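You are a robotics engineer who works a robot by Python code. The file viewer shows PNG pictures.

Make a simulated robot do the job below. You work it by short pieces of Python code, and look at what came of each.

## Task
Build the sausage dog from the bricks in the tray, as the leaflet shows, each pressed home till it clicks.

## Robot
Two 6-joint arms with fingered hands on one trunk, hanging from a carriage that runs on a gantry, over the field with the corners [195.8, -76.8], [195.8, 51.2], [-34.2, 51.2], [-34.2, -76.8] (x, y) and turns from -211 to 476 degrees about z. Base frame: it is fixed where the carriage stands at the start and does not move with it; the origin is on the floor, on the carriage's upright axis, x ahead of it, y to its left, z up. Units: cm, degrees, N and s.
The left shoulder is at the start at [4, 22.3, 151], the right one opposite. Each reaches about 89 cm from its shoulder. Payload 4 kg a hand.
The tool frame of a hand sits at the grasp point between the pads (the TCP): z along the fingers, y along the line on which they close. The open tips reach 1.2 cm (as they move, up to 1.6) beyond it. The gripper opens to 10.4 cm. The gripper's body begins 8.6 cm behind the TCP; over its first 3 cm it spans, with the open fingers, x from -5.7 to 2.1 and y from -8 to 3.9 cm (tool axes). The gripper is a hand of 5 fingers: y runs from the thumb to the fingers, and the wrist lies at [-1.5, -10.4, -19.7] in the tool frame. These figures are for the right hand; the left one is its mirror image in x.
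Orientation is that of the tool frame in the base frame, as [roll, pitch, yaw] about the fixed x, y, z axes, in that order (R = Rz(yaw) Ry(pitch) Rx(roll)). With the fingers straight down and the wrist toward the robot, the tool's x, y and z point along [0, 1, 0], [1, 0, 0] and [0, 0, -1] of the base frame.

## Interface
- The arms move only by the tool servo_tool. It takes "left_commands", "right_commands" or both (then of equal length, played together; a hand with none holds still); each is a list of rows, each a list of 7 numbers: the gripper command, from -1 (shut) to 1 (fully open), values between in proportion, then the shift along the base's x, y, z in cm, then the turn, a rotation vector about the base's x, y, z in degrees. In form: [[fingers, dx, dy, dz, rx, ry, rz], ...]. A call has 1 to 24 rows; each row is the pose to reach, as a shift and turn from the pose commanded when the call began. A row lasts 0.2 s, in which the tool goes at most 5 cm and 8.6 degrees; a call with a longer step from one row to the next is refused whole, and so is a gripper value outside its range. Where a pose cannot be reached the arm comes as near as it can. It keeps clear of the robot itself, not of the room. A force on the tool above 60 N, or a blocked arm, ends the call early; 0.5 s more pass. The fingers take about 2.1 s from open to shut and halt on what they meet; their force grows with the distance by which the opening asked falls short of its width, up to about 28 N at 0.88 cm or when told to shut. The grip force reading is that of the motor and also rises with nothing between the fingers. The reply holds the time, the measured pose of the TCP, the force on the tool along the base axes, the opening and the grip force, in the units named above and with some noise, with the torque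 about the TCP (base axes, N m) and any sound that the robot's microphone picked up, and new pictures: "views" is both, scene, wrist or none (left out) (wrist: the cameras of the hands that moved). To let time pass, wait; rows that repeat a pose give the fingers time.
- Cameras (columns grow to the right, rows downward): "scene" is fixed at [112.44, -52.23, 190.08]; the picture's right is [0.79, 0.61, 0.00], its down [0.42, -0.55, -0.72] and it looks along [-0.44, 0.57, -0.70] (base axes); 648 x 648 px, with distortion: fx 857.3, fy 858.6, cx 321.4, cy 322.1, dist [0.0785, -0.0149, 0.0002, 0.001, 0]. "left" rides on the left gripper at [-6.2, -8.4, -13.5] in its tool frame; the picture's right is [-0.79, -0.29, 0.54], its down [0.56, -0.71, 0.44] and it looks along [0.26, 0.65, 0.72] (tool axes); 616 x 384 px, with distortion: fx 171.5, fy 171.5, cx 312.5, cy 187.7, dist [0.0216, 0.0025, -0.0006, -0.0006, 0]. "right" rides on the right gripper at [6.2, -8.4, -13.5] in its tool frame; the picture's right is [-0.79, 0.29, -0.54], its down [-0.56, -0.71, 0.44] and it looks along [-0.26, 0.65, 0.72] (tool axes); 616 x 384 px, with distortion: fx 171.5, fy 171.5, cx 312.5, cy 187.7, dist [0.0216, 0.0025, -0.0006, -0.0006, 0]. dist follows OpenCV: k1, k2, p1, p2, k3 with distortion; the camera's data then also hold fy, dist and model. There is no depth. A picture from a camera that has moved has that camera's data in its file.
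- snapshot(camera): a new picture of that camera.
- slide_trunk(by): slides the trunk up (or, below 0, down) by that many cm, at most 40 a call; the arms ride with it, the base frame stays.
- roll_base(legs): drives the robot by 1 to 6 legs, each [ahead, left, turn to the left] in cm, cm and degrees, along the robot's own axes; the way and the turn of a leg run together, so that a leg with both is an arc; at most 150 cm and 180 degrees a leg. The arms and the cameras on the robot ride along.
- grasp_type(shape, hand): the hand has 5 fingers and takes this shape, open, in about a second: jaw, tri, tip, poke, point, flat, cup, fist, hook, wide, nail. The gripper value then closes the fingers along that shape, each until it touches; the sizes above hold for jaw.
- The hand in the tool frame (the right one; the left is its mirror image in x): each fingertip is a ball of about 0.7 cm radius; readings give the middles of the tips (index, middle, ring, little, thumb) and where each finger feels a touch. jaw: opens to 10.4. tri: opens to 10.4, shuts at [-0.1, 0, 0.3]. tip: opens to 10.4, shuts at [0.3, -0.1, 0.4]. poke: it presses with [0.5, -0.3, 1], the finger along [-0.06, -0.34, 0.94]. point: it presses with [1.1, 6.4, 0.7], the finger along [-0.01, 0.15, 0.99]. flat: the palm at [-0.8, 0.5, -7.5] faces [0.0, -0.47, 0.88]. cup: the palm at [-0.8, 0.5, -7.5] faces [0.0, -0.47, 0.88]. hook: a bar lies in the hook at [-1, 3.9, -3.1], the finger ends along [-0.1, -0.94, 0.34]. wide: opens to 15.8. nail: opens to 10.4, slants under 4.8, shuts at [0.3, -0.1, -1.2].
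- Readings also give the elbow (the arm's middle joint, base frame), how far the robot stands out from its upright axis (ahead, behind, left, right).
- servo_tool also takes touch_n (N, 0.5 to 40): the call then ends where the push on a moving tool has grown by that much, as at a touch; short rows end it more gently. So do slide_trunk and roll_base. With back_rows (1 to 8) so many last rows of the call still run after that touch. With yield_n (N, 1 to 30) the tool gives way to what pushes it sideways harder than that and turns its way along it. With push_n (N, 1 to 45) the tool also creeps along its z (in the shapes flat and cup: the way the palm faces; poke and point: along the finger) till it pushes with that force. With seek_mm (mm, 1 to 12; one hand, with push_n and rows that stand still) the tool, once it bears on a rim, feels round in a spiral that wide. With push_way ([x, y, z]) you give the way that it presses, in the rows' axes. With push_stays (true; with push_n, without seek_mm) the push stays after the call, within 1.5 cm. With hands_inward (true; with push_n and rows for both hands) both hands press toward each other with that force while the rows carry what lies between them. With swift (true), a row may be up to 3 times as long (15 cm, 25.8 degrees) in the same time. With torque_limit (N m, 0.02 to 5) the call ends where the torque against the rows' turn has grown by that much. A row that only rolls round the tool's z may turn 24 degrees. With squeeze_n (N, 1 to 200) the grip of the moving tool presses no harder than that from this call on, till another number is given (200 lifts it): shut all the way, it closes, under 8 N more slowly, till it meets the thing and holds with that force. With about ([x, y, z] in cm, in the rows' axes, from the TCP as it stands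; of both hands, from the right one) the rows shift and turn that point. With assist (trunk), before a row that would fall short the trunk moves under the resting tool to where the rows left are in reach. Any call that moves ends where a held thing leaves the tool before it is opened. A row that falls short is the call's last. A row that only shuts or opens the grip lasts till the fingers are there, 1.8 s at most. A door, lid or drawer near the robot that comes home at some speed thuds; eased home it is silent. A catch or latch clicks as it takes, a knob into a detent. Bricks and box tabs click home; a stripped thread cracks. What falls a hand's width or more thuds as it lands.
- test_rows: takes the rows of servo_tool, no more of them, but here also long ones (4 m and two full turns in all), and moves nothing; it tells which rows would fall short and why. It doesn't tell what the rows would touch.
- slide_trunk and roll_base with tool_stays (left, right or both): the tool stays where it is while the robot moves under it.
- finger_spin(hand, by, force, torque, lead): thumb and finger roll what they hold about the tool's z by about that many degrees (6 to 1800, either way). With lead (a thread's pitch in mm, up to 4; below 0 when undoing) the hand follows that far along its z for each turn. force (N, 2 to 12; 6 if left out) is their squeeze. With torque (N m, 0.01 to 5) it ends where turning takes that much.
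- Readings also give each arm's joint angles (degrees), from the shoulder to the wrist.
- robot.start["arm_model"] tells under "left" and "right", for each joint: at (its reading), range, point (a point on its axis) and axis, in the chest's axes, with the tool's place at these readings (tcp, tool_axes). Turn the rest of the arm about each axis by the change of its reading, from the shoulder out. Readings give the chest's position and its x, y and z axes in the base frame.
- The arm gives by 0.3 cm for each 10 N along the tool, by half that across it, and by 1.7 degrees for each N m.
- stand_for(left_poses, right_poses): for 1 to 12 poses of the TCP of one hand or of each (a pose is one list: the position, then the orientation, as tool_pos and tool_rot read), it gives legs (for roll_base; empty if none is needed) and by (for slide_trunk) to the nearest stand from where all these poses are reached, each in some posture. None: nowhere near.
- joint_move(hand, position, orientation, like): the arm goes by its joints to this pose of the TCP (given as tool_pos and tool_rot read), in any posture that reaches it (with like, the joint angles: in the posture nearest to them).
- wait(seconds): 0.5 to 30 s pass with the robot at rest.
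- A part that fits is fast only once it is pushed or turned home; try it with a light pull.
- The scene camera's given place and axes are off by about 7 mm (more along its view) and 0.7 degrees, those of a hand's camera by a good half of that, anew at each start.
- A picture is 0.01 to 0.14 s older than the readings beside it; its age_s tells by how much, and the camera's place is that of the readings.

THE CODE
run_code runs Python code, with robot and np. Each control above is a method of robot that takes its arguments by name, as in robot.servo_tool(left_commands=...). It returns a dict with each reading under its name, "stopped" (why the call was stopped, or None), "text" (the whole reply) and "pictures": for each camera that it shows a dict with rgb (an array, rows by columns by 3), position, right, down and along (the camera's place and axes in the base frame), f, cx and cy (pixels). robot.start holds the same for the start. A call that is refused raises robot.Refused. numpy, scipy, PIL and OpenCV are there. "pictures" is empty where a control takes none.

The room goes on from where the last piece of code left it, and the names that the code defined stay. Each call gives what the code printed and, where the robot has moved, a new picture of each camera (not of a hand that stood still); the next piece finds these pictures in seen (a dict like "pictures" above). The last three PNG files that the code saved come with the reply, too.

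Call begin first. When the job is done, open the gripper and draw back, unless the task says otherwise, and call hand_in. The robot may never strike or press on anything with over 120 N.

Request:
begin()

```text
The code runs in /workdir/runs/start0.
t: 0.0
left_tool_pos: [42.62, 44.5, 109.57]
left_tool_rot: [179.9, 0.1, 89.9]
left_ft_force: [-0.2, -0.5, 0.6]
left_ft_torque: [-0.03, 0.01, -0.01]
left_gripper_width: 10.35
left_grip_force: 0.0
left_shape: jaw
left_fingertips: [[-1.13, 5.8, 0.22], [0.9, 5.93, 0.41], [3.11, 5.98, 0.01], [5.54, 5.54, -1.78], [-0.04, -5.89, 0.2]]
left_joint angles: [-17.9, 51.7, 0.0, 117.2, 33.2, -55.6, 25.8]
left_elbow: [0.44, 49.53, 129.96]
right_tool_pos: [62.19, 1.88, 98.11]
right_tool_rot: [179.9, 0.0, 90.0]
right_ft_force: [0.2, -0.1, -0.4]
right_ft_torque: [0.01, 0.0, 0.0]
right_gripper_width: 10.35
right_grip_force: 0.0
right_shape: jaw
right_fingertips: [[1.1, 5.78, 0.31], [-0.98, 5.89, 0.36], [-3.14, 5.87, -0.09], [-5.49, 5.47, -1.74], [0.1, -5.88, 0.17]]
right_joint angles: [30.0, -17.5, 0.0, 54.1, 156.8, 49.2, -166.5]
right_elbow: [23.09, -12.0, 124.17]
trunk travel left (down, up): [-76.3, 3.7]
robot x, y, heading: [-0.2, -0.14, 0.1]
stands out: [69.8, 9.4, 57.3, 29.3]
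chest position: [-0.01, 0.04, 150.95]
chest axes: [[1.0, 0.0, 0.0], [0.0, 1.0, 0.0], [0.0, 0.0, 1.0]]
at 0 s; pictures: scene, right, left
```

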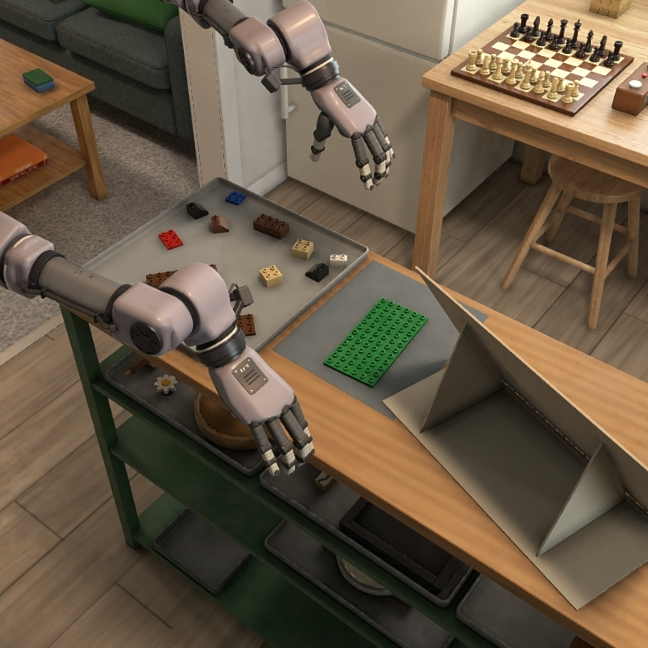

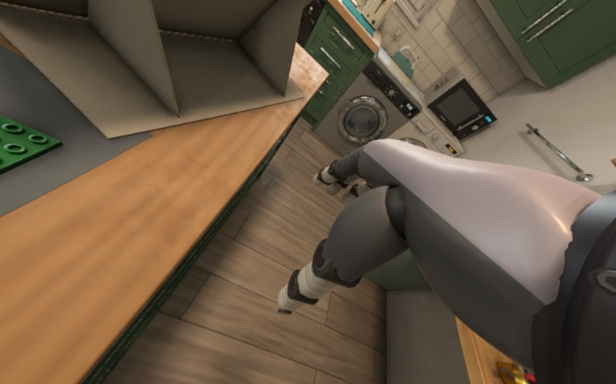

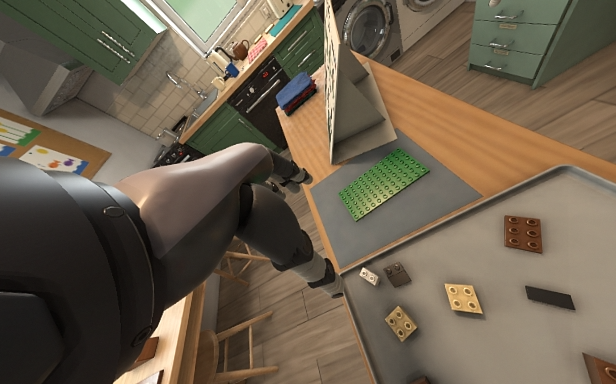

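```python
import numpy as np, cv2, json
from PIL import Image
S=robot.start
for k,v in S.items():
    if k not in('pictures','text'): print(k, v)
for k,p in S['pictures'].items():
    print(k,{a:(b if a!='rgb' else b.shape) for a,b in p.items()})
def crop(p,x0,y0,x1,y1,s=4,name='c.png'):
    im=p['rgb'] if isinstance(p,dict) else p
    c=im[y0:y1,x0:x1]
    c=cv2.resize(c,None,fx=s,fy=s,interpolation=cv2.INTER_CUBIC)
    Image.fromarray(c).save(name)
crop(S['pictures']['scene'],70,160,450,420,3,'a.png')
crop(S['pictures']['left'],280,0,616,384,3,'b.png')
```

```text
stopped None
t 0.0
left_tool_pos [42.62, 44.5, 109.57]
left_tool_rot [179.9, 0.1, 89.9]
left_ft_force [-0.2, -0.5, 0.6]
left_ft_torque [-0.03, 0.01, -0.01]
left_gripper_width 10.35
left_grip_force 0.0
left_shape jaw
left_fingertips [[-1.13, 5.8, 0.22], [0.9, 5.93, 0.41], [3.11, 5.98, 0.01], [5.54, 5.54, -1.78], [-0.04, -5.89, 0.2]]
left_joint angles [-17.9, 51.7, 0.0, 117.2, 33.2, -55.6, 25.8]
left_elbow [0.44, 49.53, 129.96]
right_tool_pos [62.19, 1.88, 98.11]
right_tool_rot [179.9, 0.0, 90.0]
right_ft_force [0.2, -0.1, -0.4]
right_ft_torque [0.01, 0.0, 0.0]
right_gripper_width 10.35
right_grip_force 0.0
right_shape jaw
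right_fingertips [[1.1, 5.78, 0.31], [-0.98, 5.89, 0.36], [-3.14, 5.87, -0.09], [-5.49, 5.47, -1.74], [0.1, -5.88, 0.17]]
right_joint angles [30.0, -17.5, 0.0, 54.1, 156.8, 49.2, -166.5]
right_elbow [23.09, -12.0, 124.17]
trunk travel left (down, up) [-76.3, 3.7]
robot x, y, heading [-0.2, -0.14, 0.1]
stands out [69.8, 9.4, 57.3, 29.3]
chest position [-0.01, 0.04, 150.95]
chest axes [[1.0, 0.0, 0.0], [0.0, 1.0, 0.0], [0.0, 0.0, 1.0]]
arm_model {'left': {'at': [-17.87, 51.74, 0.0, 117.22, 33.18, -55.65, 25.79], 'range': [[-66.0, 170.0], [-23.0, 147.0], [0.0, 0.0], [2.0, 144.0], [-164.0, 164.0], [-115.0, 115.0], [-172.0, 172.0]], 'point': [[4.0, 15.23, 0.0], [4.0, 22.3, 0.0], [2.04, 30.41, -6.08], [0.34, 49.32, -21.21], [10.37, 47.88, -23.25], [32.15, 45.98, -21.68], [35.46, 45.98, -26.08]], 'axis': [[0.0, -1.0, 0.0], [0.9518, 0.0, -0.3068], [0.0, 0.0, 0.0], [-0.2409, -0.6193, -0.7473], [-0.9333, 0.3591, 0.0033], [-0.3474, -0.9004, -0.2618], [-0.6018, 0.0, 0.7987]], 'slides': [False, False, False, False, False, False, False], 'tcp': [42.59, 44.48, -41.41], 'tool_axes': [[-0.0001, 1.0, -0.0001], [1.0, 0.0001, 0.0], [0.0, -0.0001, -1.0]]}, 'right': {'at': [30.0, -17.5, 0.0, 54.1, 156.75, 49.18, -166.51], 'range': [[-66.0, 170.0], [-23.0, 147.0], [0.0, 0.0], [2.0, 144.0], [-164.0, 164.0], [-115.0, 115.0], [-172.0, 172.0]], 'point': [[4.0, -15.24, 0.0], [4.0, -22.3, 0.0], [8.92, -19.19, -8.52], [23.03, -11.95, -26.91], [32.36, -9.47, -30.6], [51.8, 0.32, -33.15], [55.11, 0.32, -37.54]], 'axis': [[0.0, -1.0, 0.0], [-0.866, 0.0, -0.5], [0.0, 0.0, 0.0], [0.1504, -0.9537, -0.2605], [0.9811, 0.1764, -0.0793], [-0.1862, 0.9724, -0.1405], [0.6017, -0.0002, -0.7987]], 'slides': [False, False, False, False, False, False, False], 'tcp': [62.24, 1.82, -52.88], 'tool_axes': [[0.0001, 1.0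, -0.0001], [1.0, -0.0001, -0.0001], [-0.0001, -0.0001, -1.0]]}}
scene {'position': array([112.44, -52.23, 190.08]), 'right': array([0.7934, 0.6087, 0.    ]), 'down': array([ 0.4244, -0.5533, -0.7168]), 'along': array([-0.4363,  0.5687, -0.6973]), 'f': 857.3, 'cx': 321.4, 'cy': 322.1, 'fy': 858.6, 'dist': array([ 0.0785, -0.0149,  0.0002,  0.001 ,  0.    ]), 'model': 'radial', 'age_s': 0.032, 'rgb': (648, 648, 3)}
right {'position': array([ 53.93,   7.99, 111.8 ]), 'right': array([ 0.2886, -0.7891,  0.5423]), 'down': array([-0.705 , -0.5583, -0.4373]), 'along': array([ 0.6478, -0.2561, -0.7175]), 'f': 171.5, 'cx': 312.5, 'cy': 187.7, 'fy': 171.5, 'dist': array([ 0.0216,  0.0025, -0.0006, -0.0006,  0.    ]), 'model': 'radial', 'age_s': 0.04, 'rgb': (384, 616, 3)}
left {'position': array([ 34.12,  38.32, 123.11]), 'right': array([-0.2883, -0.7888, -0.5429]), 'down': array([-0.7056,  0.5583, -0.4365]), 'along': array([ 0.6474,  0.2573, -0.7175]), 'f': 171.5, 'cx': 312.5, 'cy': 187.7, 'fy': 171.5, 'dist': array([ 0.0216,  0.0025, -0.0006, -0.0006,  0.    ]), 'model': 'radial', 'age_s': 0.025, 'rgb': (384, 616, 3)}
at 0 s; pictures: a.png, b.png
```

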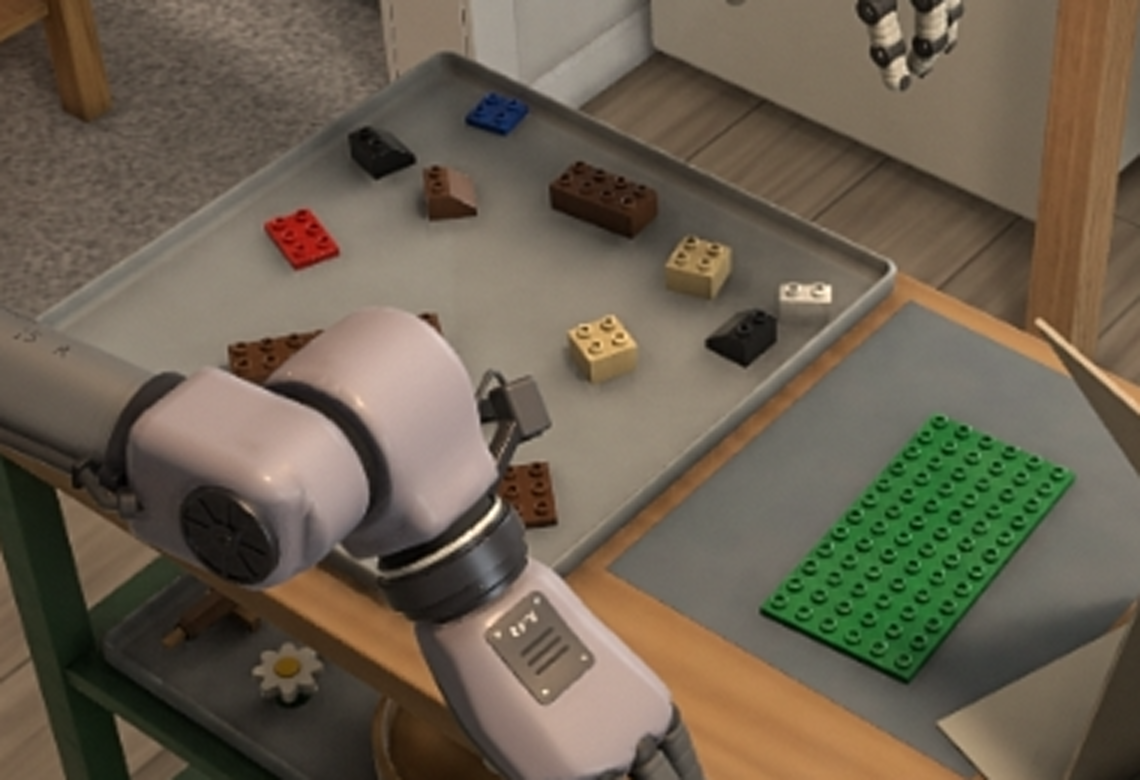

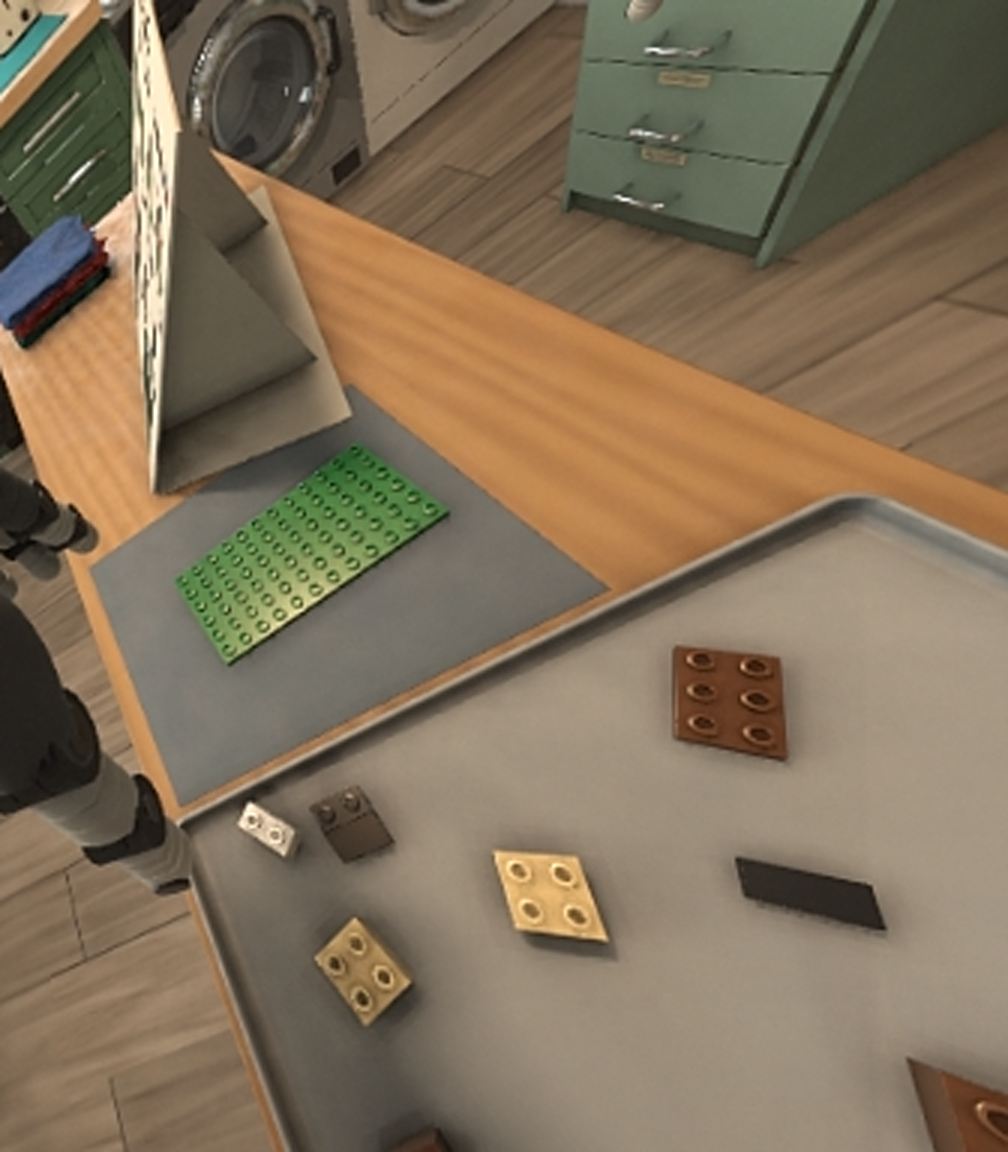

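```python
from scipy.spatial.transform import Rotation as Rot
def K(p): return np.array([[p['f'],0,p['cx']],[0,p.get('fy',p['f']),p['cy']],[0,0,1.]])
def Rc(p): return np.array([p['right'],p['down'],p['along']],float)
def ray(p,uv):
    n=cv2.undistortPointsIter(np.array([[uv]],float),K(p),np.array(p['dist'],float),None,None,(3,50,1e-9))[0,0]
    d=Rc(p).T@np.array([n[0],n[1],1.]); return d/np.linalg.norm(d)
def onz(p,uv,z):
    d=ray(p,uv); o=np.array(p['position']); return o+d*(z-o[2])/d[2]
def proj(p,X):
    X=np.atleast_2d(np.array(X,float)); c=(X-np.array(p['position']))@Rc(p).T
    x=c[:,0]/c[:,2]; y=c[:,1]/c[:,2]; k1,k2,p1,p2,k3=p['dist']; r2=x*x+y*y
    f=1+k1*r2+k2*r2*r2+k3*r2**3
    xd=x*f+2*p1*x*y+p2*(r2+2*x*x); yd=y*f+p1*(r2+2*y*y)+2*p2*x*y
    return np.c_[p['f']*xd+p['cx'],p.get('fy',p['f'])*yd+p['cy']]
def tri(obs):
    A=np.zeros((3,3));b=np.zeros(3)
    for p,uv in obs:
        d=ray(p,uv);M=np.eye(3)-np.outer(d,d);A+=M;b+=M@np.array(p['position'])
    X=np.linalg.solve(A,b)
    return X.round(2),[np.linalg.norm(proj(p,X)[0]-uv).round(1) for p,uv in obs]
P=S['pictures'];sc=P['scene'];L=P['left'];Rr=P['right']
def a(u,v): return (70+(u+.5)/3-.5,160+(v+.5)/3-.5)
def b(u,v): return (280+(u+.5)/3-.5,(v+.5)/3-.5)
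for n,s,l in [('pl1',a(762,609),b(449,511)),('pl2',a(907,679),b(357,445)),('pl3',a(1075,475),b(176,581)),('pl4',a(937,414),b(229,661)),
  ('mat1',a(607,568),b(610,589)),('mat2',a(911,302),b(180,806)),('standfoot',a(938,721),b(352,415)),('standtop',a(1038,319),b(178,130)),('tan',a(602,335),b(548,893))]:
    print(n,tri([(sc,s),(L,l)]))
```

```text
pl1 (array([53.13, 26.05, 85.13]), [np.float64(1.3), np.float64(1.2)])
pl2 (array([62.46, 26.82, 85.04]), [np.float64(1.4), np.float64(1.0)])
pl3 (array([61.11, 45.57, 85.24]), [np.float64(0.3), np.float64(0.2)])
pl4 (array([51.82, 44.8 , 85.46]), [np.float64(0.3), np.float64(0.2)])
mat1 (array([44.02, 23.5 , 84.72]), [np.float64(1.4), np.float64(2.0)])
mat2 (array([44.29, 53.08, 84.93]), [np.float64(1.1), np.float64(0.9)])
standfoot (array([65.46, 25.36, 85.03]), [np.float64(1.1), np.float64(0.8)])
standtop (array([ 66.67,  29.37, 111.08]), [np.float64(0.2), np.float64(0.2)])
tan (array([32.95, 36.5 , 87.44]), [np.float64(1.5), np.float64(3.0)])
at 0 s; pictures: none, as the robot has not moved
```

```python
print('leaf bottom near',onz(L,b(155,493),84.8))
print('stand foot far',onz(sc,(577,608),85), onz(L,b(263,186),85))
print('top edge at scene right',onz(sc,(648,473),111.1))
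print('table edge near',onz(sc,(560,628),84.7),onz(sc,(100,325),84.7))
print('table edge far',onz(sc,(648,382),84.7),onz(sc,(372,252),84.7))
print('tray',onz(sc,(218,178),86.5),onz(sc,(368,249),86.5),onz(sc,(82,268),86.5),onz(L,b(850,497),86.5))
print('chess table',onz(sc,(424,78),75),onz(sc,(648,178),75), 'leg',onz(sc,(425,268),0))
print('fridge',onz(sc,(288,175),0),onz(sc,(415,235),0))
```

```text
leaf bottom near [72.23584197 43.32436662 84.8       ]
stand foot far [105.1911814   11.54842688  85.        ] [105.11548216  12.00527198  85.        ]
top edge at scene right [106.21620738  15.20327518 111.1       ]
table edge near [104.64434783   7.89695104  84.7       ] [16.21884461  9.56875332 84.7       ]
table edge far [97.13016533 54.97632311 84.7       ] [42.47430416 54.94763827 84.7       ]
tray [ 4.30196857 53.27207422 86.5       ] [42.55568441 53.38387576 86.5       ] [ 3.95618185 16.72634618 86.5       ] [42.70688786 14.86584311 86.5       ]
chess table [  5.05299008 133.09396994  75.        ] [ 70.97016155 124.60291478  75.        ] leg [  5.39532781 145.05582702   0.        ]
fridge [-66.04849026 159.29286385   0.        ] [ -7.08470625 158.02961033   0.        ]
at 0 s; pictures: none, as the robot has not moved
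```

```python
import time,pickle
last=dict(S)
def upd(r):
    global last
    last.update({k:v for k,v in r.items() if k!='pictures'})
    if r.get('stopped'): print('STOPPED:',r['stopped'])
    return r
def E2R(e): return Rot.from_euler('xyz',e,degrees=True).as_matrix()
def R2E(R): return Rot.from_matrix(R).as_euler('xyz',degrees=True)
def pose(h): return np.array(last[h+'_tool_pos'],float),E2R(last[h+'_tool_rot'])
def Rz(a): return Rot.from_euler('z',a,degrees=True).as_matrix()
def RV(v): return Rot.from_rotvec(np.array(v,float),degrees=True).as_matrix()
R0=np.array([[0,1,0],[1,0,0],[0,0,-1.]])
def Rdown(a): return Rz(a)@R0   # a: heading of the tool's y
G={'left':1.0,'right':1.0}
def rows_to(h,pos=None,R=None,g=None,step=4.0,astep=7.5):
    p0,Rn=pose(h)
    d=np.zeros(3) if pos is None else np.array(pos,float)-p0
    rv=np.zeros(3) if R is None else Rot.from_matrix(R@Rn.T).as_rotvec(degrees=True)
    n=int(max(1,np.ceil(np.linalg.norm(d)/step),np.ceil(np.linalg.norm(rv)/astep)))
    g=G[h] if g is None else g
    return [[float(g)]+list(map(float,d*(i/n)))+list(map(float,rv*(i/n))) for i in range(1,n+1)]
def st(h):
    print(h,'pos',last[h+'_tool_pos'],'rot',last[h+'_tool_rot'],'F',last[h+'_ft_force'],'w',last[h+'_gripper_width'],'gf',last[h+'_grip_force'],'q',last[h+'_joint angles'])
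def move(h,pos=None,R=None,g=None,step=4.0,astep=7.5,quiet=False,**kw):
    rows=rows_to(h,pos,R,g,step,astep)
    if g is not None: G[h]=g
    while len(rows)>24:
        r=upd(robot.servo_tool(**{h+'_commands':rows[:24]},**kw))
        if r['stopped']: st(h); return r
        rows=rows_to(h,pos,R,g,step,astep)
    r=upd(robot.servo_tool(**{h+'_commands':rows},**kw))
    if not quiet: st(h)
    return r
def test(h,pos,R):
    r=robot.test_rows(**{h+'_commands':rows_to(h,pos,R,None,20,30)}); print(r['text'])
test('right',[42,-25,120],Rdown(0))
test('left',[42,40,122],Rdown(0))
r=move('right',[52,-12,118],Rdown(0))
r=move('right',[42,-25,120],Rdown(0))
r=move('left',[42,40,122],Rdown(0))
print(r['text'])
```

```text
right hand would fall short: row 1, 2, 3 (row 1: the arm would meet the robot's body; short by 12.5 cm and 0.0 degrees; another posture of the arm reaches the last pose; with assist the robot looks for a place from which the rows are in reach)
right fingertips at the last pose, as now bent (base frame): [[47.9, -24.0, 119.7], [48.0, -26.1, 119.6], [48.0, -28.2, 120.0], [47.6, -30.6, 121.8], [36.2, -25.1, 119.8]]
left hand would fall short: row 1 (row 1: the arm can't take that pose from this posture; short by 5.1 cm and 0.0 degrees; the last pose is in reach with the trunk moved by -25.0 cm; with assist the robot looks for a place from which the rows are in reach)
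left fingertips at the last pose, as now bent (base frame): [[47.8, 38.9, 121.7], [47.9, 41.0, 121.6], [47.9, 43.1, 122.0], [47.5, 45.5, 123.8], [36.1, 40.0, 121.8]]
STOPPED: stopped in row 2 (right hand): the arm was blocked (upper arm on the robot's body); the commanded pose is now the measured one
right pos [62.18, 1.65, 98.42] rot [179.9, 0.0, 90.0] F [0.2, -0.5, 0.9] w 10.36 gf 0.1 q [29.5, -17.4, 0.0, 55.7, 157.3, 50.1, -167.3]
STOPPED: stopped in row 2 (right hand): the arm was blocked (upper arm on the robot's body); the commanded pose is now the measured one
right pos [62.18, 1.42, 98.67] rot [179.9, 0.0, 90.0] F [-0.3, -1.1, 1.0] w 10.36 gf 0.1 q [29.2, -17.3, 0.0, 56.5, 157.6, 50.6, -167.7]
left pos [42.23, 41.74, 117.0] rot [179.9, 0.1, 89.9] F [-1.4, -0.2, -0.5] w 10.38 gf 0.1 q [-26.4, 74.5, 0.0, 128.6, 33.5, -51.5, 50.3]
t: 2.5
left_tool_pos: [42.23, 41.74, 117.0]
left_tool_rot: [179.9, 0.1, 89.9]
left_ft_force: [-1.4, -0.2, -0.5]
left_ft_torque: [-0.03, 0.0, 0.02]
left_gripper_width: 10.38
left_grip_force: 0.1
left_shape: jaw
left_fingertips: [[-1.13, 5.8, 0.22], [0.9, 5.93, 0.41], [3.11, 5.98, 0.01], [5.54, 5.54, -1.78], [-0.04, -5.89, 0.2]]
left_joint angles: [-26.4, 74.5, 0.0, 128.6, 33.5, -51.5, 50.3]
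left_elbow: [2.37, 55.69, 141.24]
left hand out of reach, approached as far as the arm can: row 3 (row 3: the arm can't take that pose from this posture; short by 2.0 cm and 0.0 degrees)
right_tool_pos: [62.19, 1.43, 98.67]
right_tool_rot: [179.9, 0.0, 90.0]
right_ft_force: [0.0, 0.0, 0.0]
right_ft_torque: [0.0, -0.01, -0.01]
right_gripper_width: 10.36
right_grip_force: 0.1
right_shape: jaw
right_fingertips: [[1.1, 5.78, 0.31], [-0.98, 5.89, 0.36], [-3.14, 5.87, -0.09], [-5.49, 5.47, -1.74], [0.1, -5.88, 0.17]]
right_joint angles: [29.3, -17.3, 0.0, 56.5, 157.6, 50.6, -167.7]
right_elbow: [22.83, -11.91, 123.88]
left joints allow a turn about the tool's z of: [0.0, -80.0]
trunk travel left (down, up): [-76.3, 3.7]
robot x, y, heading: [-0.2, -0.14, 0.1]
stands out: [69.8, 9.4, 63.2, 29.2]
chest position: [-0.01, 0.05, 150.95]
chest axes: [[1.0, 0.0, 0.0], [0.0, 1.0, 0.0001], [0.0, -0.0001, 1.0]]
stops so far: 2
at 2 s; pictures: scene, right, left
```

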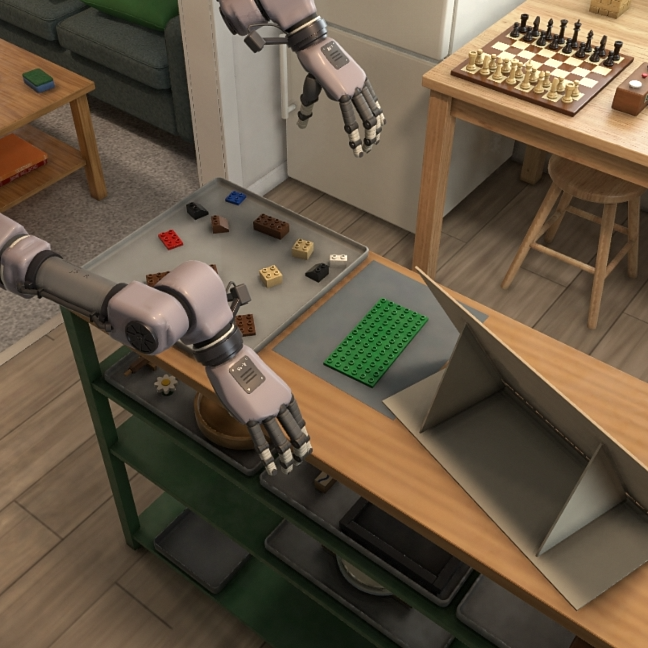

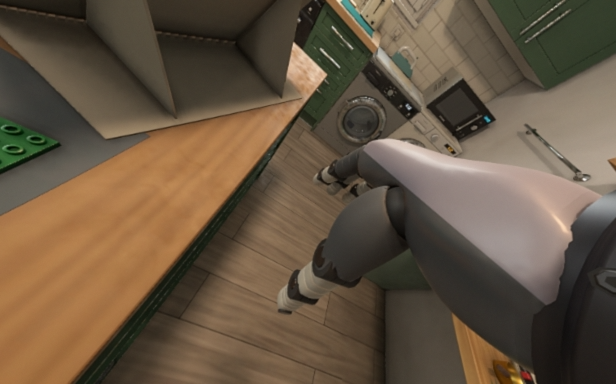

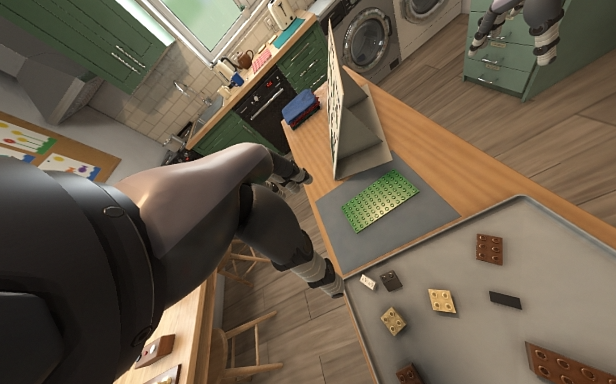

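```python
from scipy.optimize import least_squares
AM=S['arm_model']
def fk(h,q,full=False):
    m=AM[h];R=np.eye(3);t=np.zeros(3);pts=[]
    for i in range(7):
        ax=np.array(m['axis'][i]);pt=np.array(m['point'][i])
        pts.append(R@pt+t)
        if np.linalg.norm(ax)<.5: continue
        Ri=RV(ax/np.linalg.norm(ax)*(q[i]-m['at'][i]))
        t=t+R@(pt-Ri@pt);R=R@Ri
    p=R@np.array(m['tcp'])+t;Rt=R@np.array(m['tool_axes']).T
    return (p,Rt,pts) if full else (p,Rt)
def chest(): return np.array(last['chest position']),np.array(last['chest axes']).T
def ik(h,pos,R,ch=None,q0=None,n=1):
    c,Rch=chest() if ch is None else ch
    pl=Rch.T@(np.array(pos)-c);Rl=Rch.T@R
    idx=[0,1,3,4,5,6];rg=np.array(AM[h]['range'])[idx]
    def f(x):
        q=np.zeros(7);q[idx]=x;p,Rt=fk(h,q)
        return np.r_[p-pl,Rot.from_matrix(Rt@Rl.T).as_rotvec(degrees=True)*.5]
    sols=[];rng=np.random.default_rng(0)
    for k in range(n):
        x0=np.array(q0 if q0 is not None else [0,40,0,90,0,-50,0])[idx] if k==0 else rng.uniform(rg[:,0],rg[:,1])
        x0=np.clip(x0,rg[:,0]+.1,rg[:,1]-.1)
        s=least_squares(f,x0,bounds=(rg[:,0],rg[:,1]),max_nfev=60)
        q=np.zeros(7);q[idx]=s.x
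        if n==1: return q.round(1),round(float(np.linalg.norm(s.fun)),2)
        if np.linalg.norm(s.fun)<.1 and not any(np.abs(q-u).max()<2 for u in sols): sols.append(q.round(1))
    return sols
for h in('left','right'):
    p,Rt=fk(h,last[h+'_joint angles']);print(p+chest()[0],R2E(Rt),last[h+'_tool_pos'])
for pos in([62,-15,99],[60,-25,105],[55,-30,112],[50,-35,115]):
    print(pos,ik('right',pos,Rdown(0),n=10));test('right',pos,Rdown(0))
```

```text
[ 42.20214061  41.76221252 117.00333303] [-1.79938917e+02 -8.80057820e-02  9.00516197e+01] [42.23, 41.74, 117.0]
[62.25565009  1.43512618 98.75361846] [ 1.79944726e+02 -4.22888125e-02  8.99755048e+01] [62.19, 1.43, 98.67]
[62, -15, 99] [array([ 23.9, -13.7,   0. ,  64.7, -17. , -52.4,   7.4])]
right hand would fall short: row 1 (row 1: joint 4, 6 at its end (1 is at the shoulder); short by 10.5 cm and 1.0 degrees; another posture of the arm reaches the last pose; with assist the robot looks for a place from which the rows are in reach)
right fingertips at the last pose, as now bent (base frame): [[67.8, -13.9, 98.7], [67.9, -16.0, 98.6], [67.9, -18.1, 99.0], [67.5, -20.5, 100.8], [56.1, -15.0, 98.8]]
[60, -25, 105] [array([ 20.6,  -2.8,   0. ,  84.1,  -2.9, -67.6,   0.3])]
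right hand would fall short: row 1, 2 (row 1: joint 4, 6 at its end (1 is at the shoulder); short by 9.2 cm and 0.0 degrees; another posture of the arm reaches the last pose; with assist the robot looks for a place from which the rows are in reach)
right fingertips at the last pose, as now bent (base frame): [[65.8, -23.9, 104.7], [65.9, -26.0, 104.6], [65.9, -28.1, 105.0], [65.5, -30.5, 106.8], [54.1, -25.0, 104.8]]
[55, -30, 112] [array([ 15.7,   5.8,   0. , 104.3,   5.4, -83. ,   1.4])]
right hand would fall short: row 1, 2 (row 1: joint 4, 6 at its end (1 is at the shoulder); short by 13.2 cm and 1.0 degrees; another posture of the arm reaches the last pose; with assist the robot looks for a place from which the rows are in reach)
right fingertips at the last pose, as now bent (base frame): [[60.8, -28.9, 111.7], [60.9, -31.0, 111.6], [60.9, -33.1, 112.0], [60.5, -35.5, 113.8], [49.1, -30.0, 111.8]]
[50, -35, 115] [array([  8.4,  20.4,   0. , 116.8,  17.8, -86.8,   9.1]), array([   9. ,   44.1,    0. ,  105.1, -140.1,   73.2, -169.1])]
right hand would fall short: row 1, 2, 3 (row 1: joint 4, 6 at its end (1 is at the shoulder); short by 10.1 cm and 0.0 degrees; another posture of the arm reaches the last pose; with assist the robot looks for a place from which the rows are in reach)
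right fingertips at the last pose, as now bent (base frame): [[55.8, -33.9, 114.7], [55.9, -36.0, 114.6], [55.9, -38.1, 115.0], [55.5, -40.5, 116.8], [44.1, -35.0, 114.8]]
at 2 s; pictures: scene
```

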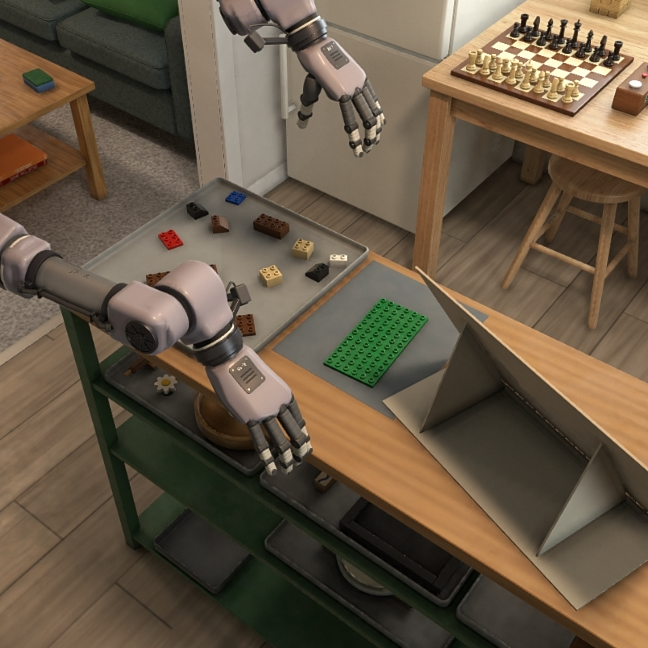

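```python
print(onz(L,b(566,210),0),onz(L,b(760,265),0))
print(onz(Rr,(385,290),0),onz(Rr,(320,140),0),onz(Rr,(455,320),75))
r=upd(robot.slide_trunk(by=3.5)); print(last['chest position'])
r=upd(robot.roll_base(legs=[[0,-25,0]])); print(r['text'])
```

```text
[151.56958714 -72.05745867   0.        ] [107.80896847 -71.75174963   0.        ]
[ 106.53935716 -128.78925506    0.        ] [221.12353216 -18.4993187    0.        ] [ 75.24692261 -71.61649826  75.        ]
[0.13, -0.01, 154.42]
t: 5.5
left_tool_pos: [42.2, 16.9, 120.56]
left_tool_rot: [179.9, 0.1, 89.9]
left_ft_force: [1.1, 0.7, 0.2]
left_ft_torque: [0.02, 0.02, -0.01]
left_gripper_width: 10.38
left_grip_force: 0.1
left_shape: jaw
left_fingertips: [[-1.13, 5.8, 0.22], [0.9, 5.93, 0.41], [3.11, 5.98, 0.01], [5.54, 5.54, -1.78], [-0.04, -5.89, 0.2]]
left_joint angles: [-26.9, 75.2, 0.0, 128.6, 33.3, -50.9, 51.1]
left_elbow: [2.79, 30.61, 144.89]
right_tool_pos: [62.14, -23.4, 102.18]
right_tool_rot: [179.9, 0.0, 90.0]
right_ft_force: [0.6, -0.2, -0.1]
right_ft_torque: [0.0, 0.01, 0.01]
right_gripper_width: 10.36
right_grip_force: 0.0
right_shape: jaw
right_fingertips: [[1.1, 5.78, 0.31], [-0.98, 5.89, 0.36], [-3.14, 5.87, -0.09], [-5.49, 5.47, -1.74], [0.1, -5.88, 0.17]]
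right_joint angles: [29.2, -17.3, 0.0, 56.5, 157.6, 50.5, -167.7]
right_elbow: [22.54, -36.9, 127.27]
trunk travel left (down, up): [-79.8, 0.2]
robot x, y, heading: [-0.27, -24.92, 0.1]
stands out: [69.8, 9.4, 63.3, 29.2]
chest position: [0.0, -24.76, 154.5]
chest axes: [[1.0, 0.0001, 0.0], [-0.0001, 1.0, 0.0], [0.0, 0.0, 1.0]]
stops so far: 2
at 6 s; pictures: scene, right, left
```

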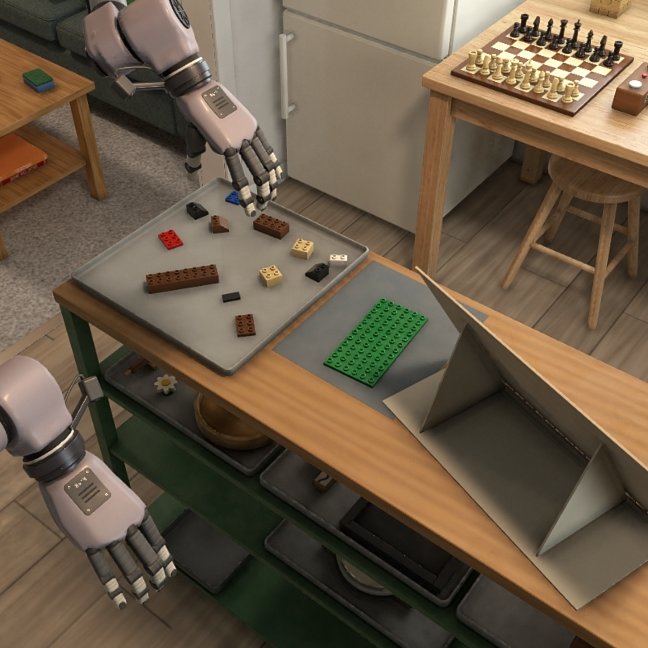

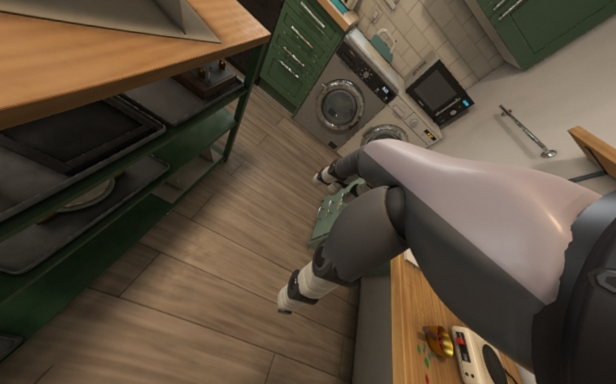

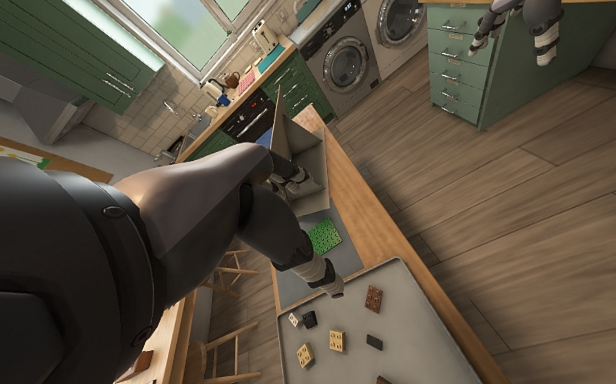

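```python
scene0=seen['scene']
def ok(h,rows):
    t=robot.test_rows(**{h+'_commands':rows})['text']
    bad='fall short' in t and 'no row' not in t.lower()
    return (not bad),t
def smove(h,pos=None,R=None,g=None,**kw):
    good,t=ok(h,rows_to(h,pos,R,None,8,12) if len(rows_to(h,pos,R,None,8,12))<=24 else rows_to(h,pos,R,None,20,30))
    if not good: print(t); raise RuntimeError('test failed')
    return move(h,pos,R,g,**kw)
tgt=[60,-38,108]
q,e=ik('right',tgt,Rdown(0),q0=[20,0,0,80,0,-60,0]);print(q,e)
q,e=ik('right',[60,-42,108],Rdown(0),q0=[20,0,0,80,0,-60,0]);print(q,e)
r=upd(robot.joint_move(hand='right',position=[60,-42,108],orientation=[180,0,90],like=list(map(float,q))));st('right')
print(ok('right',rows_to('right',[52,-52,120],Rdown(0),None,8,12)))
```

```text
[ 20.8 -18.5   0.   78.5 -20.  -62.9   4.1] 0.0
[ 20.5 -13.4   0.   80.9 -14.3 -64.7   2.3] 0.0
right pos [59.97, -42.09, 108.1] rot [179.9, -0.3, 90.0] F [-0.4, -0.1, -0.1] w 10.37 gf 0.1 q [20.4, -13.3, 0.0, 81.3, -13.8, -64.8, 2.1]
(True, 'every row is in reach\nright fingertips at the last pose, as now bent (base frame): [[57.8, -50.8, 119.6], [57.9, -52.9, 119.5], [57.9, -55.0, 119.9], [57.5, -57.4, 121.7], [46.1, -51.9, 119.7]]')
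at 10 s; pictures: scene, right
```

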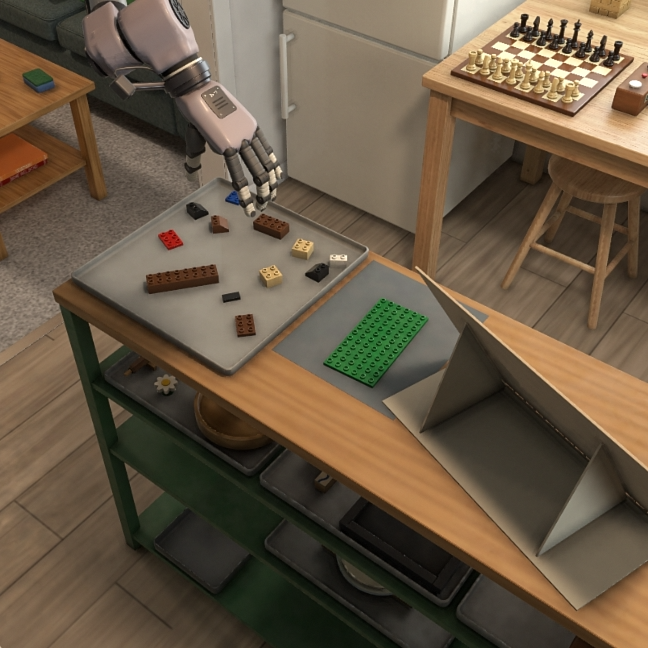

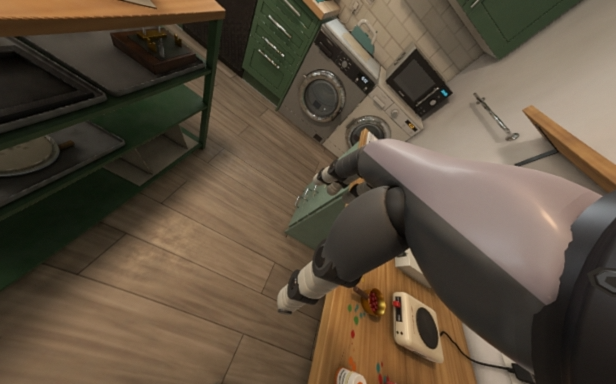

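```python
r=smove('right',[52,-52,121],Rdown(0))
CAM={}
for h in('left','right'):
    p=S['pictures'][h];tp=np.array(S[h+'_tool_pos']);Rt=E2R(S[h+'_tool_rot'])
    CAM[h]=(Rt.T@(p['position']-tp),Rc(p)@Rt); print(h,CAM[h])
def fakecam(h,pos,R):
    p=dict(S['pictures'][h]);p['position']=np.array(pos)+R@CAM[h][0];M=CAM[h][1]@R.T
    p['right'],p['down'],p['along']=M;return p
Ltl=np.array([66.67,29.37,111.08]);Lbl=np.array([72.24,43.32,84.8]);Lu=np.array([39.5,-14.2,0]);Lu/=np.linalg.norm(Lu)
Lv=(Lbl-Ltl);Lv-=Lu*(Lv@Lu);print(np.linalg.norm(Lv));Lv/=np.linalg.norm(Lv);Ln=np.cross(Lu,Lv);Ln*=np.sign(Ln[2]);print(Ln)
Lc=Ltl+Lu*21+Lv*15
Rv=RV(Lu*-20)@Rdown(-76);print(Rv)
cam=Lc+Ln*24;tp=cam-Rv@CAM['left'][0];print(cam,tp,(tp-Lc)@Ln)
print(proj(fakecam('left',tp,Rv),[Ltl,Ltl+42*Lu,Lbl,Lbl+42*Lu,Lc]))
for x,y,hd in[(45,45,0),(55,51,0),(50,51,-20),(55,51,-30),(60,51,-45),(45,51,-30),(65,51,-20)]:
    print(x,y,hd,ik('left',tp,Rv,(np.array([x,y,154.5]),Rz(hd)),n=6))
print(robot.stand_for(left_poses=[list(map(float,tp))+list(map(float,R2E(Rv)))]))
```

```text
right pos [52.08, -51.87, 121.19] rot [180.0, 0.2, 90.3] F [0.6, -0.3, -0.8] w 10.37 gf 0.1 q [16.7, -0.1, 0.0, 115.5, -0.2, -95.2, -0.3]
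left (array([ -6.21844819,  -8.46557516, -13.54396321]), array([[-0.78835324, -0.28787235,  0.54377516],
       [ 0.55782863, -0.7073324 ,  0.4342932 ],
       [ 0.25968141,  0.64569747,  0.71817591]]))
right (array([  6.11      ,  -8.23609387, -13.70439556]), array([[-0.7891    ,  0.28954605, -0.54179547],
       [-0.5583    , -0.70576216,  0.43606888],
       [-0.2561    ,  0.64654674,  0.71862953]]))
30.265375675708803
[0.29375025 0.81712217 0.49600621]
[[ 0.9589542   0.25888082 -0.1157046 ]
 [ 0.2103733  -0.92312126 -0.32185435]
 [-0.1901313   0.28430242 -0.93969262]]
[ 95.9987943   48.8781009  109.95936432] [102.58647749  38.01236048  98.45666397] 11.351085450262552
[[10071.22439652 -7704.44027409]
 [  269.87360448    73.34412444]
 [ 1190.3161175    382.9288504 ]
 [  305.16048507   239.47407538]
 [  430.16281449   133.70683598]]
45 45 0 []
55 51 0 [array([  27.3,  -14.6,    0. ,   32.3, -131.1,   59.6,   87.9])]
50 51 -20 [array([ 20.3,  -5.4,   0. ,  66.4,  47.5, -66.6, -63. ]), array([  22.3,    2. ,    0. ,   44. , -116.2,   58.5,   95.4])]
55 51 -30 [array([  3.8,   1.1,   0. ,  88.2,  49.6, -63.9, -53.2]), array([   5.4,    9.3,    0. ,   66.4, -111.4,   55.1,  105.6])]
60 51 -45 [array([-16.3,  12.2,   0. , 105.6,  52.8, -48.8, -40.1]), array([-14.8,  19.9,   0. ,  83.3, -99.8,  40.1, 112.6])]
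45 51 -30 [array([ 21. ,   6.9,   0. ,  65.1,  58.1, -62.4, -60.2]), array([  23.5,   11.8,    0. ,   39.8, -104.8,   56.2,   93.9])]
65 51 -20 [array([ -4.7, -16.5,   0. ,  95.4,  35.8, -71.7, -62.4]), array([  -3.6,   -3.4,    0. ,   77.6, -125.6,   60.4,  104.4])]
{'stopped': None, 'text': 'legs: [[60.0, 30.0, 0.0]]\nby: -20.0', 'legs': [[60.0, 30.0, 0.0]], 'by': -20.0, 'pictures': {}}
at 11 s; pictures: scene, right
```

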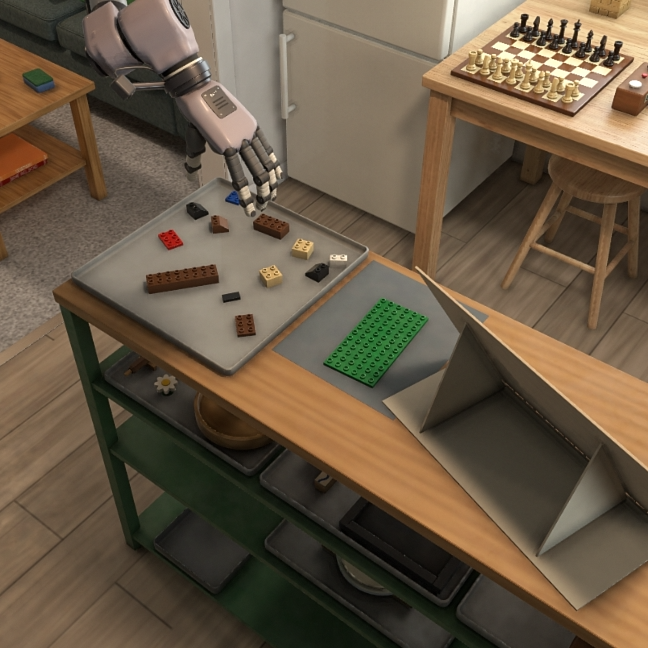

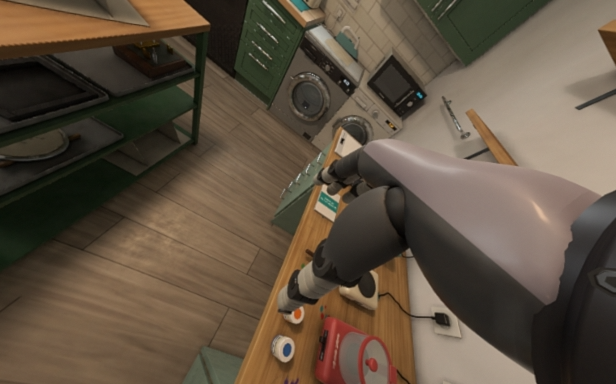

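```python
def goto(x,y,hd,**kw):
    x0,y0,h0=last['robot x, y, heading']
    d=Rz(-h0)@np.array([x-x0,y-y0,0]);legs=[]
    if np.linalg.norm(d)>.3: legs.append([float(d[0]),float(d[1]),0.])
    if abs(hd-h0)>.3: legs.append([0.,0.,float(hd-h0)])
    r=upd(robot.roll_base(legs=legs,**kw));print(last['robot x, y, heading'],last['stands out']);return r
r=goto(20,20,-35)
Image.fromarray(r['pictures']['scene']['rgb']).save('a.png')
if not r['stopped']:
    r=goto(52,50,-35)
st('left');st('right')
```

```text
[20.22, 19.75, -34.5] [59.7, 9.4, 63.4, 33.3]
[51.27, 48.95, -35.4] [59.7, 9.4, 63.4, 33.3]
left pos [109.94, 58.67, 120.53] rot [-179.9, 0.0, 54.7] F [0.0, -0.5, 0.4] w 10.38 gf 0.0 q [-27.3, 75.7, 0.0, 128.5, 33.1, -50.4, 51.6]
right pos [78.19, -3.34, 121.28] rot [-179.9, 0.2, 54.9] F [-0.1, 0.1, 0.4] w 10.37 gf 0.1 q [16.7, 0.0, 0.0, 115.5, -0.1, -95.3, -0.3]
at 19 s; pictures: scene, right, left, a.png
```

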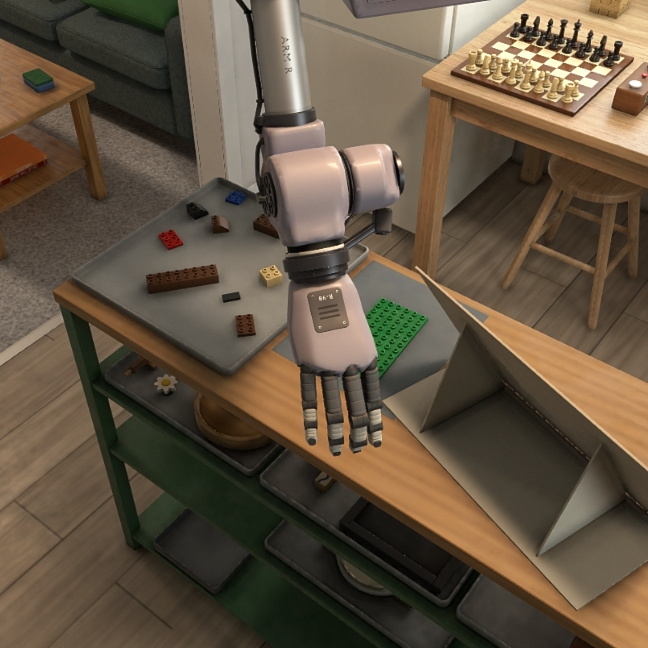

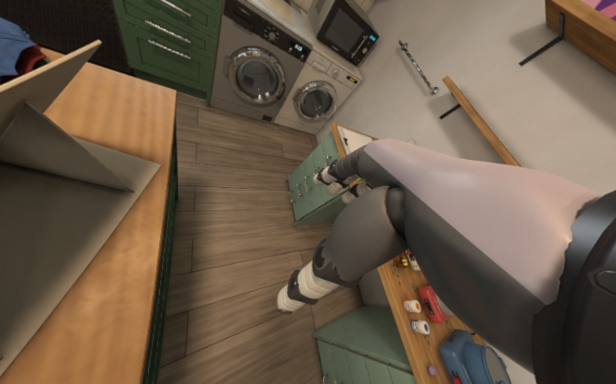

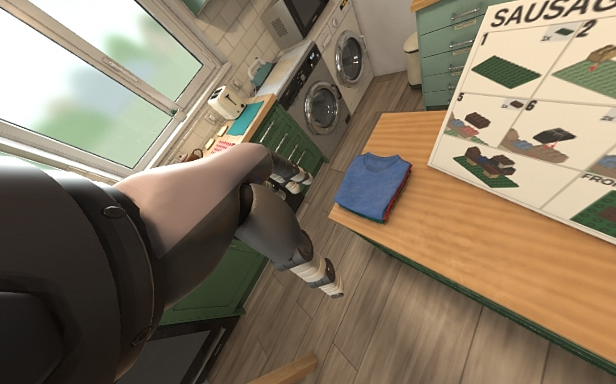

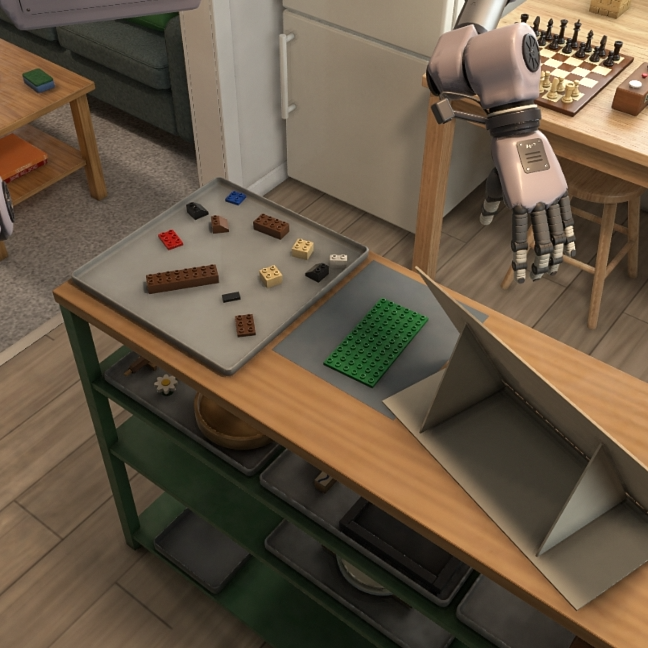

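```python
def rect(p,o,u,v,w,h,s,interp=cv2.INTER_CUBIC):
    xs,ys=np.meshgrid((np.arange(int(w*s))+.5)/s,(np.arange(int(h*s))+.5)/s)
    X=np.array(o)+xs.reshape(-1,1)*np.array(u)+ys.reshape(-1,1)*np.array(v)
    uv=proj(p,X);z=(X-p['position'])@p['along'];uv[z<1]=-100
    c=(X-np.array(p['position']))@Rc(p).T
    uv[(c[:,0]**2+c[:,1]**2)>9*c[:,2]**2]=-100
    m=uv.reshape(xs.shape+(2,)).astype(np.float32)
    return cv2.remap(p['rgb'],m[...,0],m[...,1],interp)
def snap(c):
    r=robot.snapshot(camera=c)
    return r['pictures'][c]
def save(im,n): Image.fromarray(np.ascontiguousarray(im)).save(n)
Rv=RV(Lu*-20)@Rdown(-90)
cam=Lc+Ln*30+Lu*2;tp=cam-Rv@CAM['left'][0];print(cam,tp,(tp-Lc)@Ln)
print(proj(fakecam('left',tp,Rv),[Ltl,Ltl+42*Lu,Lbl,Lbl+42*Lu,Lc]))
print(ik('left',tp,Rv,q0=last['left_joint angles']))
r=smove('left',[108,56,108],Rdown(-55))
r=smove('left',tp,Rv)
p=snap('left');leaf=[p]
save(rect(p,Ltl+Lu*46-Lv*3,-Lu,Lv,50,36,24),'a.png')
```

```text
[ 99.64337412  53.10423865 112.93540156] [104.41433437  40.61220056 102.2134184 ] 15.875779337379948
[[ 690.57042858 -203.66838742]
 [ 267.67904109  111.23741807]
 [ 732.93129072  200.93100931]
 [ 319.04828805  249.66727062]
 [ 407.35532348  139.05360188]]
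(array([  5.8,  19.6,   0. ,  88.4,  70.6, -68.8, -61. ]), 0.0)
left pos [107.79, 55.8, 107.94] rot [-180.0, 0.2, 35.1] F [-0.5, 0.5, 0.2] w 10.38 gf 0.1 q [-12.8, 36.8, 0.0, 114.0, 40.0, -59.9, -6.2]
left pos [104.78, 40.82, 102.36] rot [160.9, 6.4, -1.4] F [-0.6, -0.5, 0.1] w 10.38 gf 0.1 q [6.3, 20.1, 0.0, 87.8, 71.4, -69.0, -61.7]
at 22 s; pictures: scene, left, a.png
```

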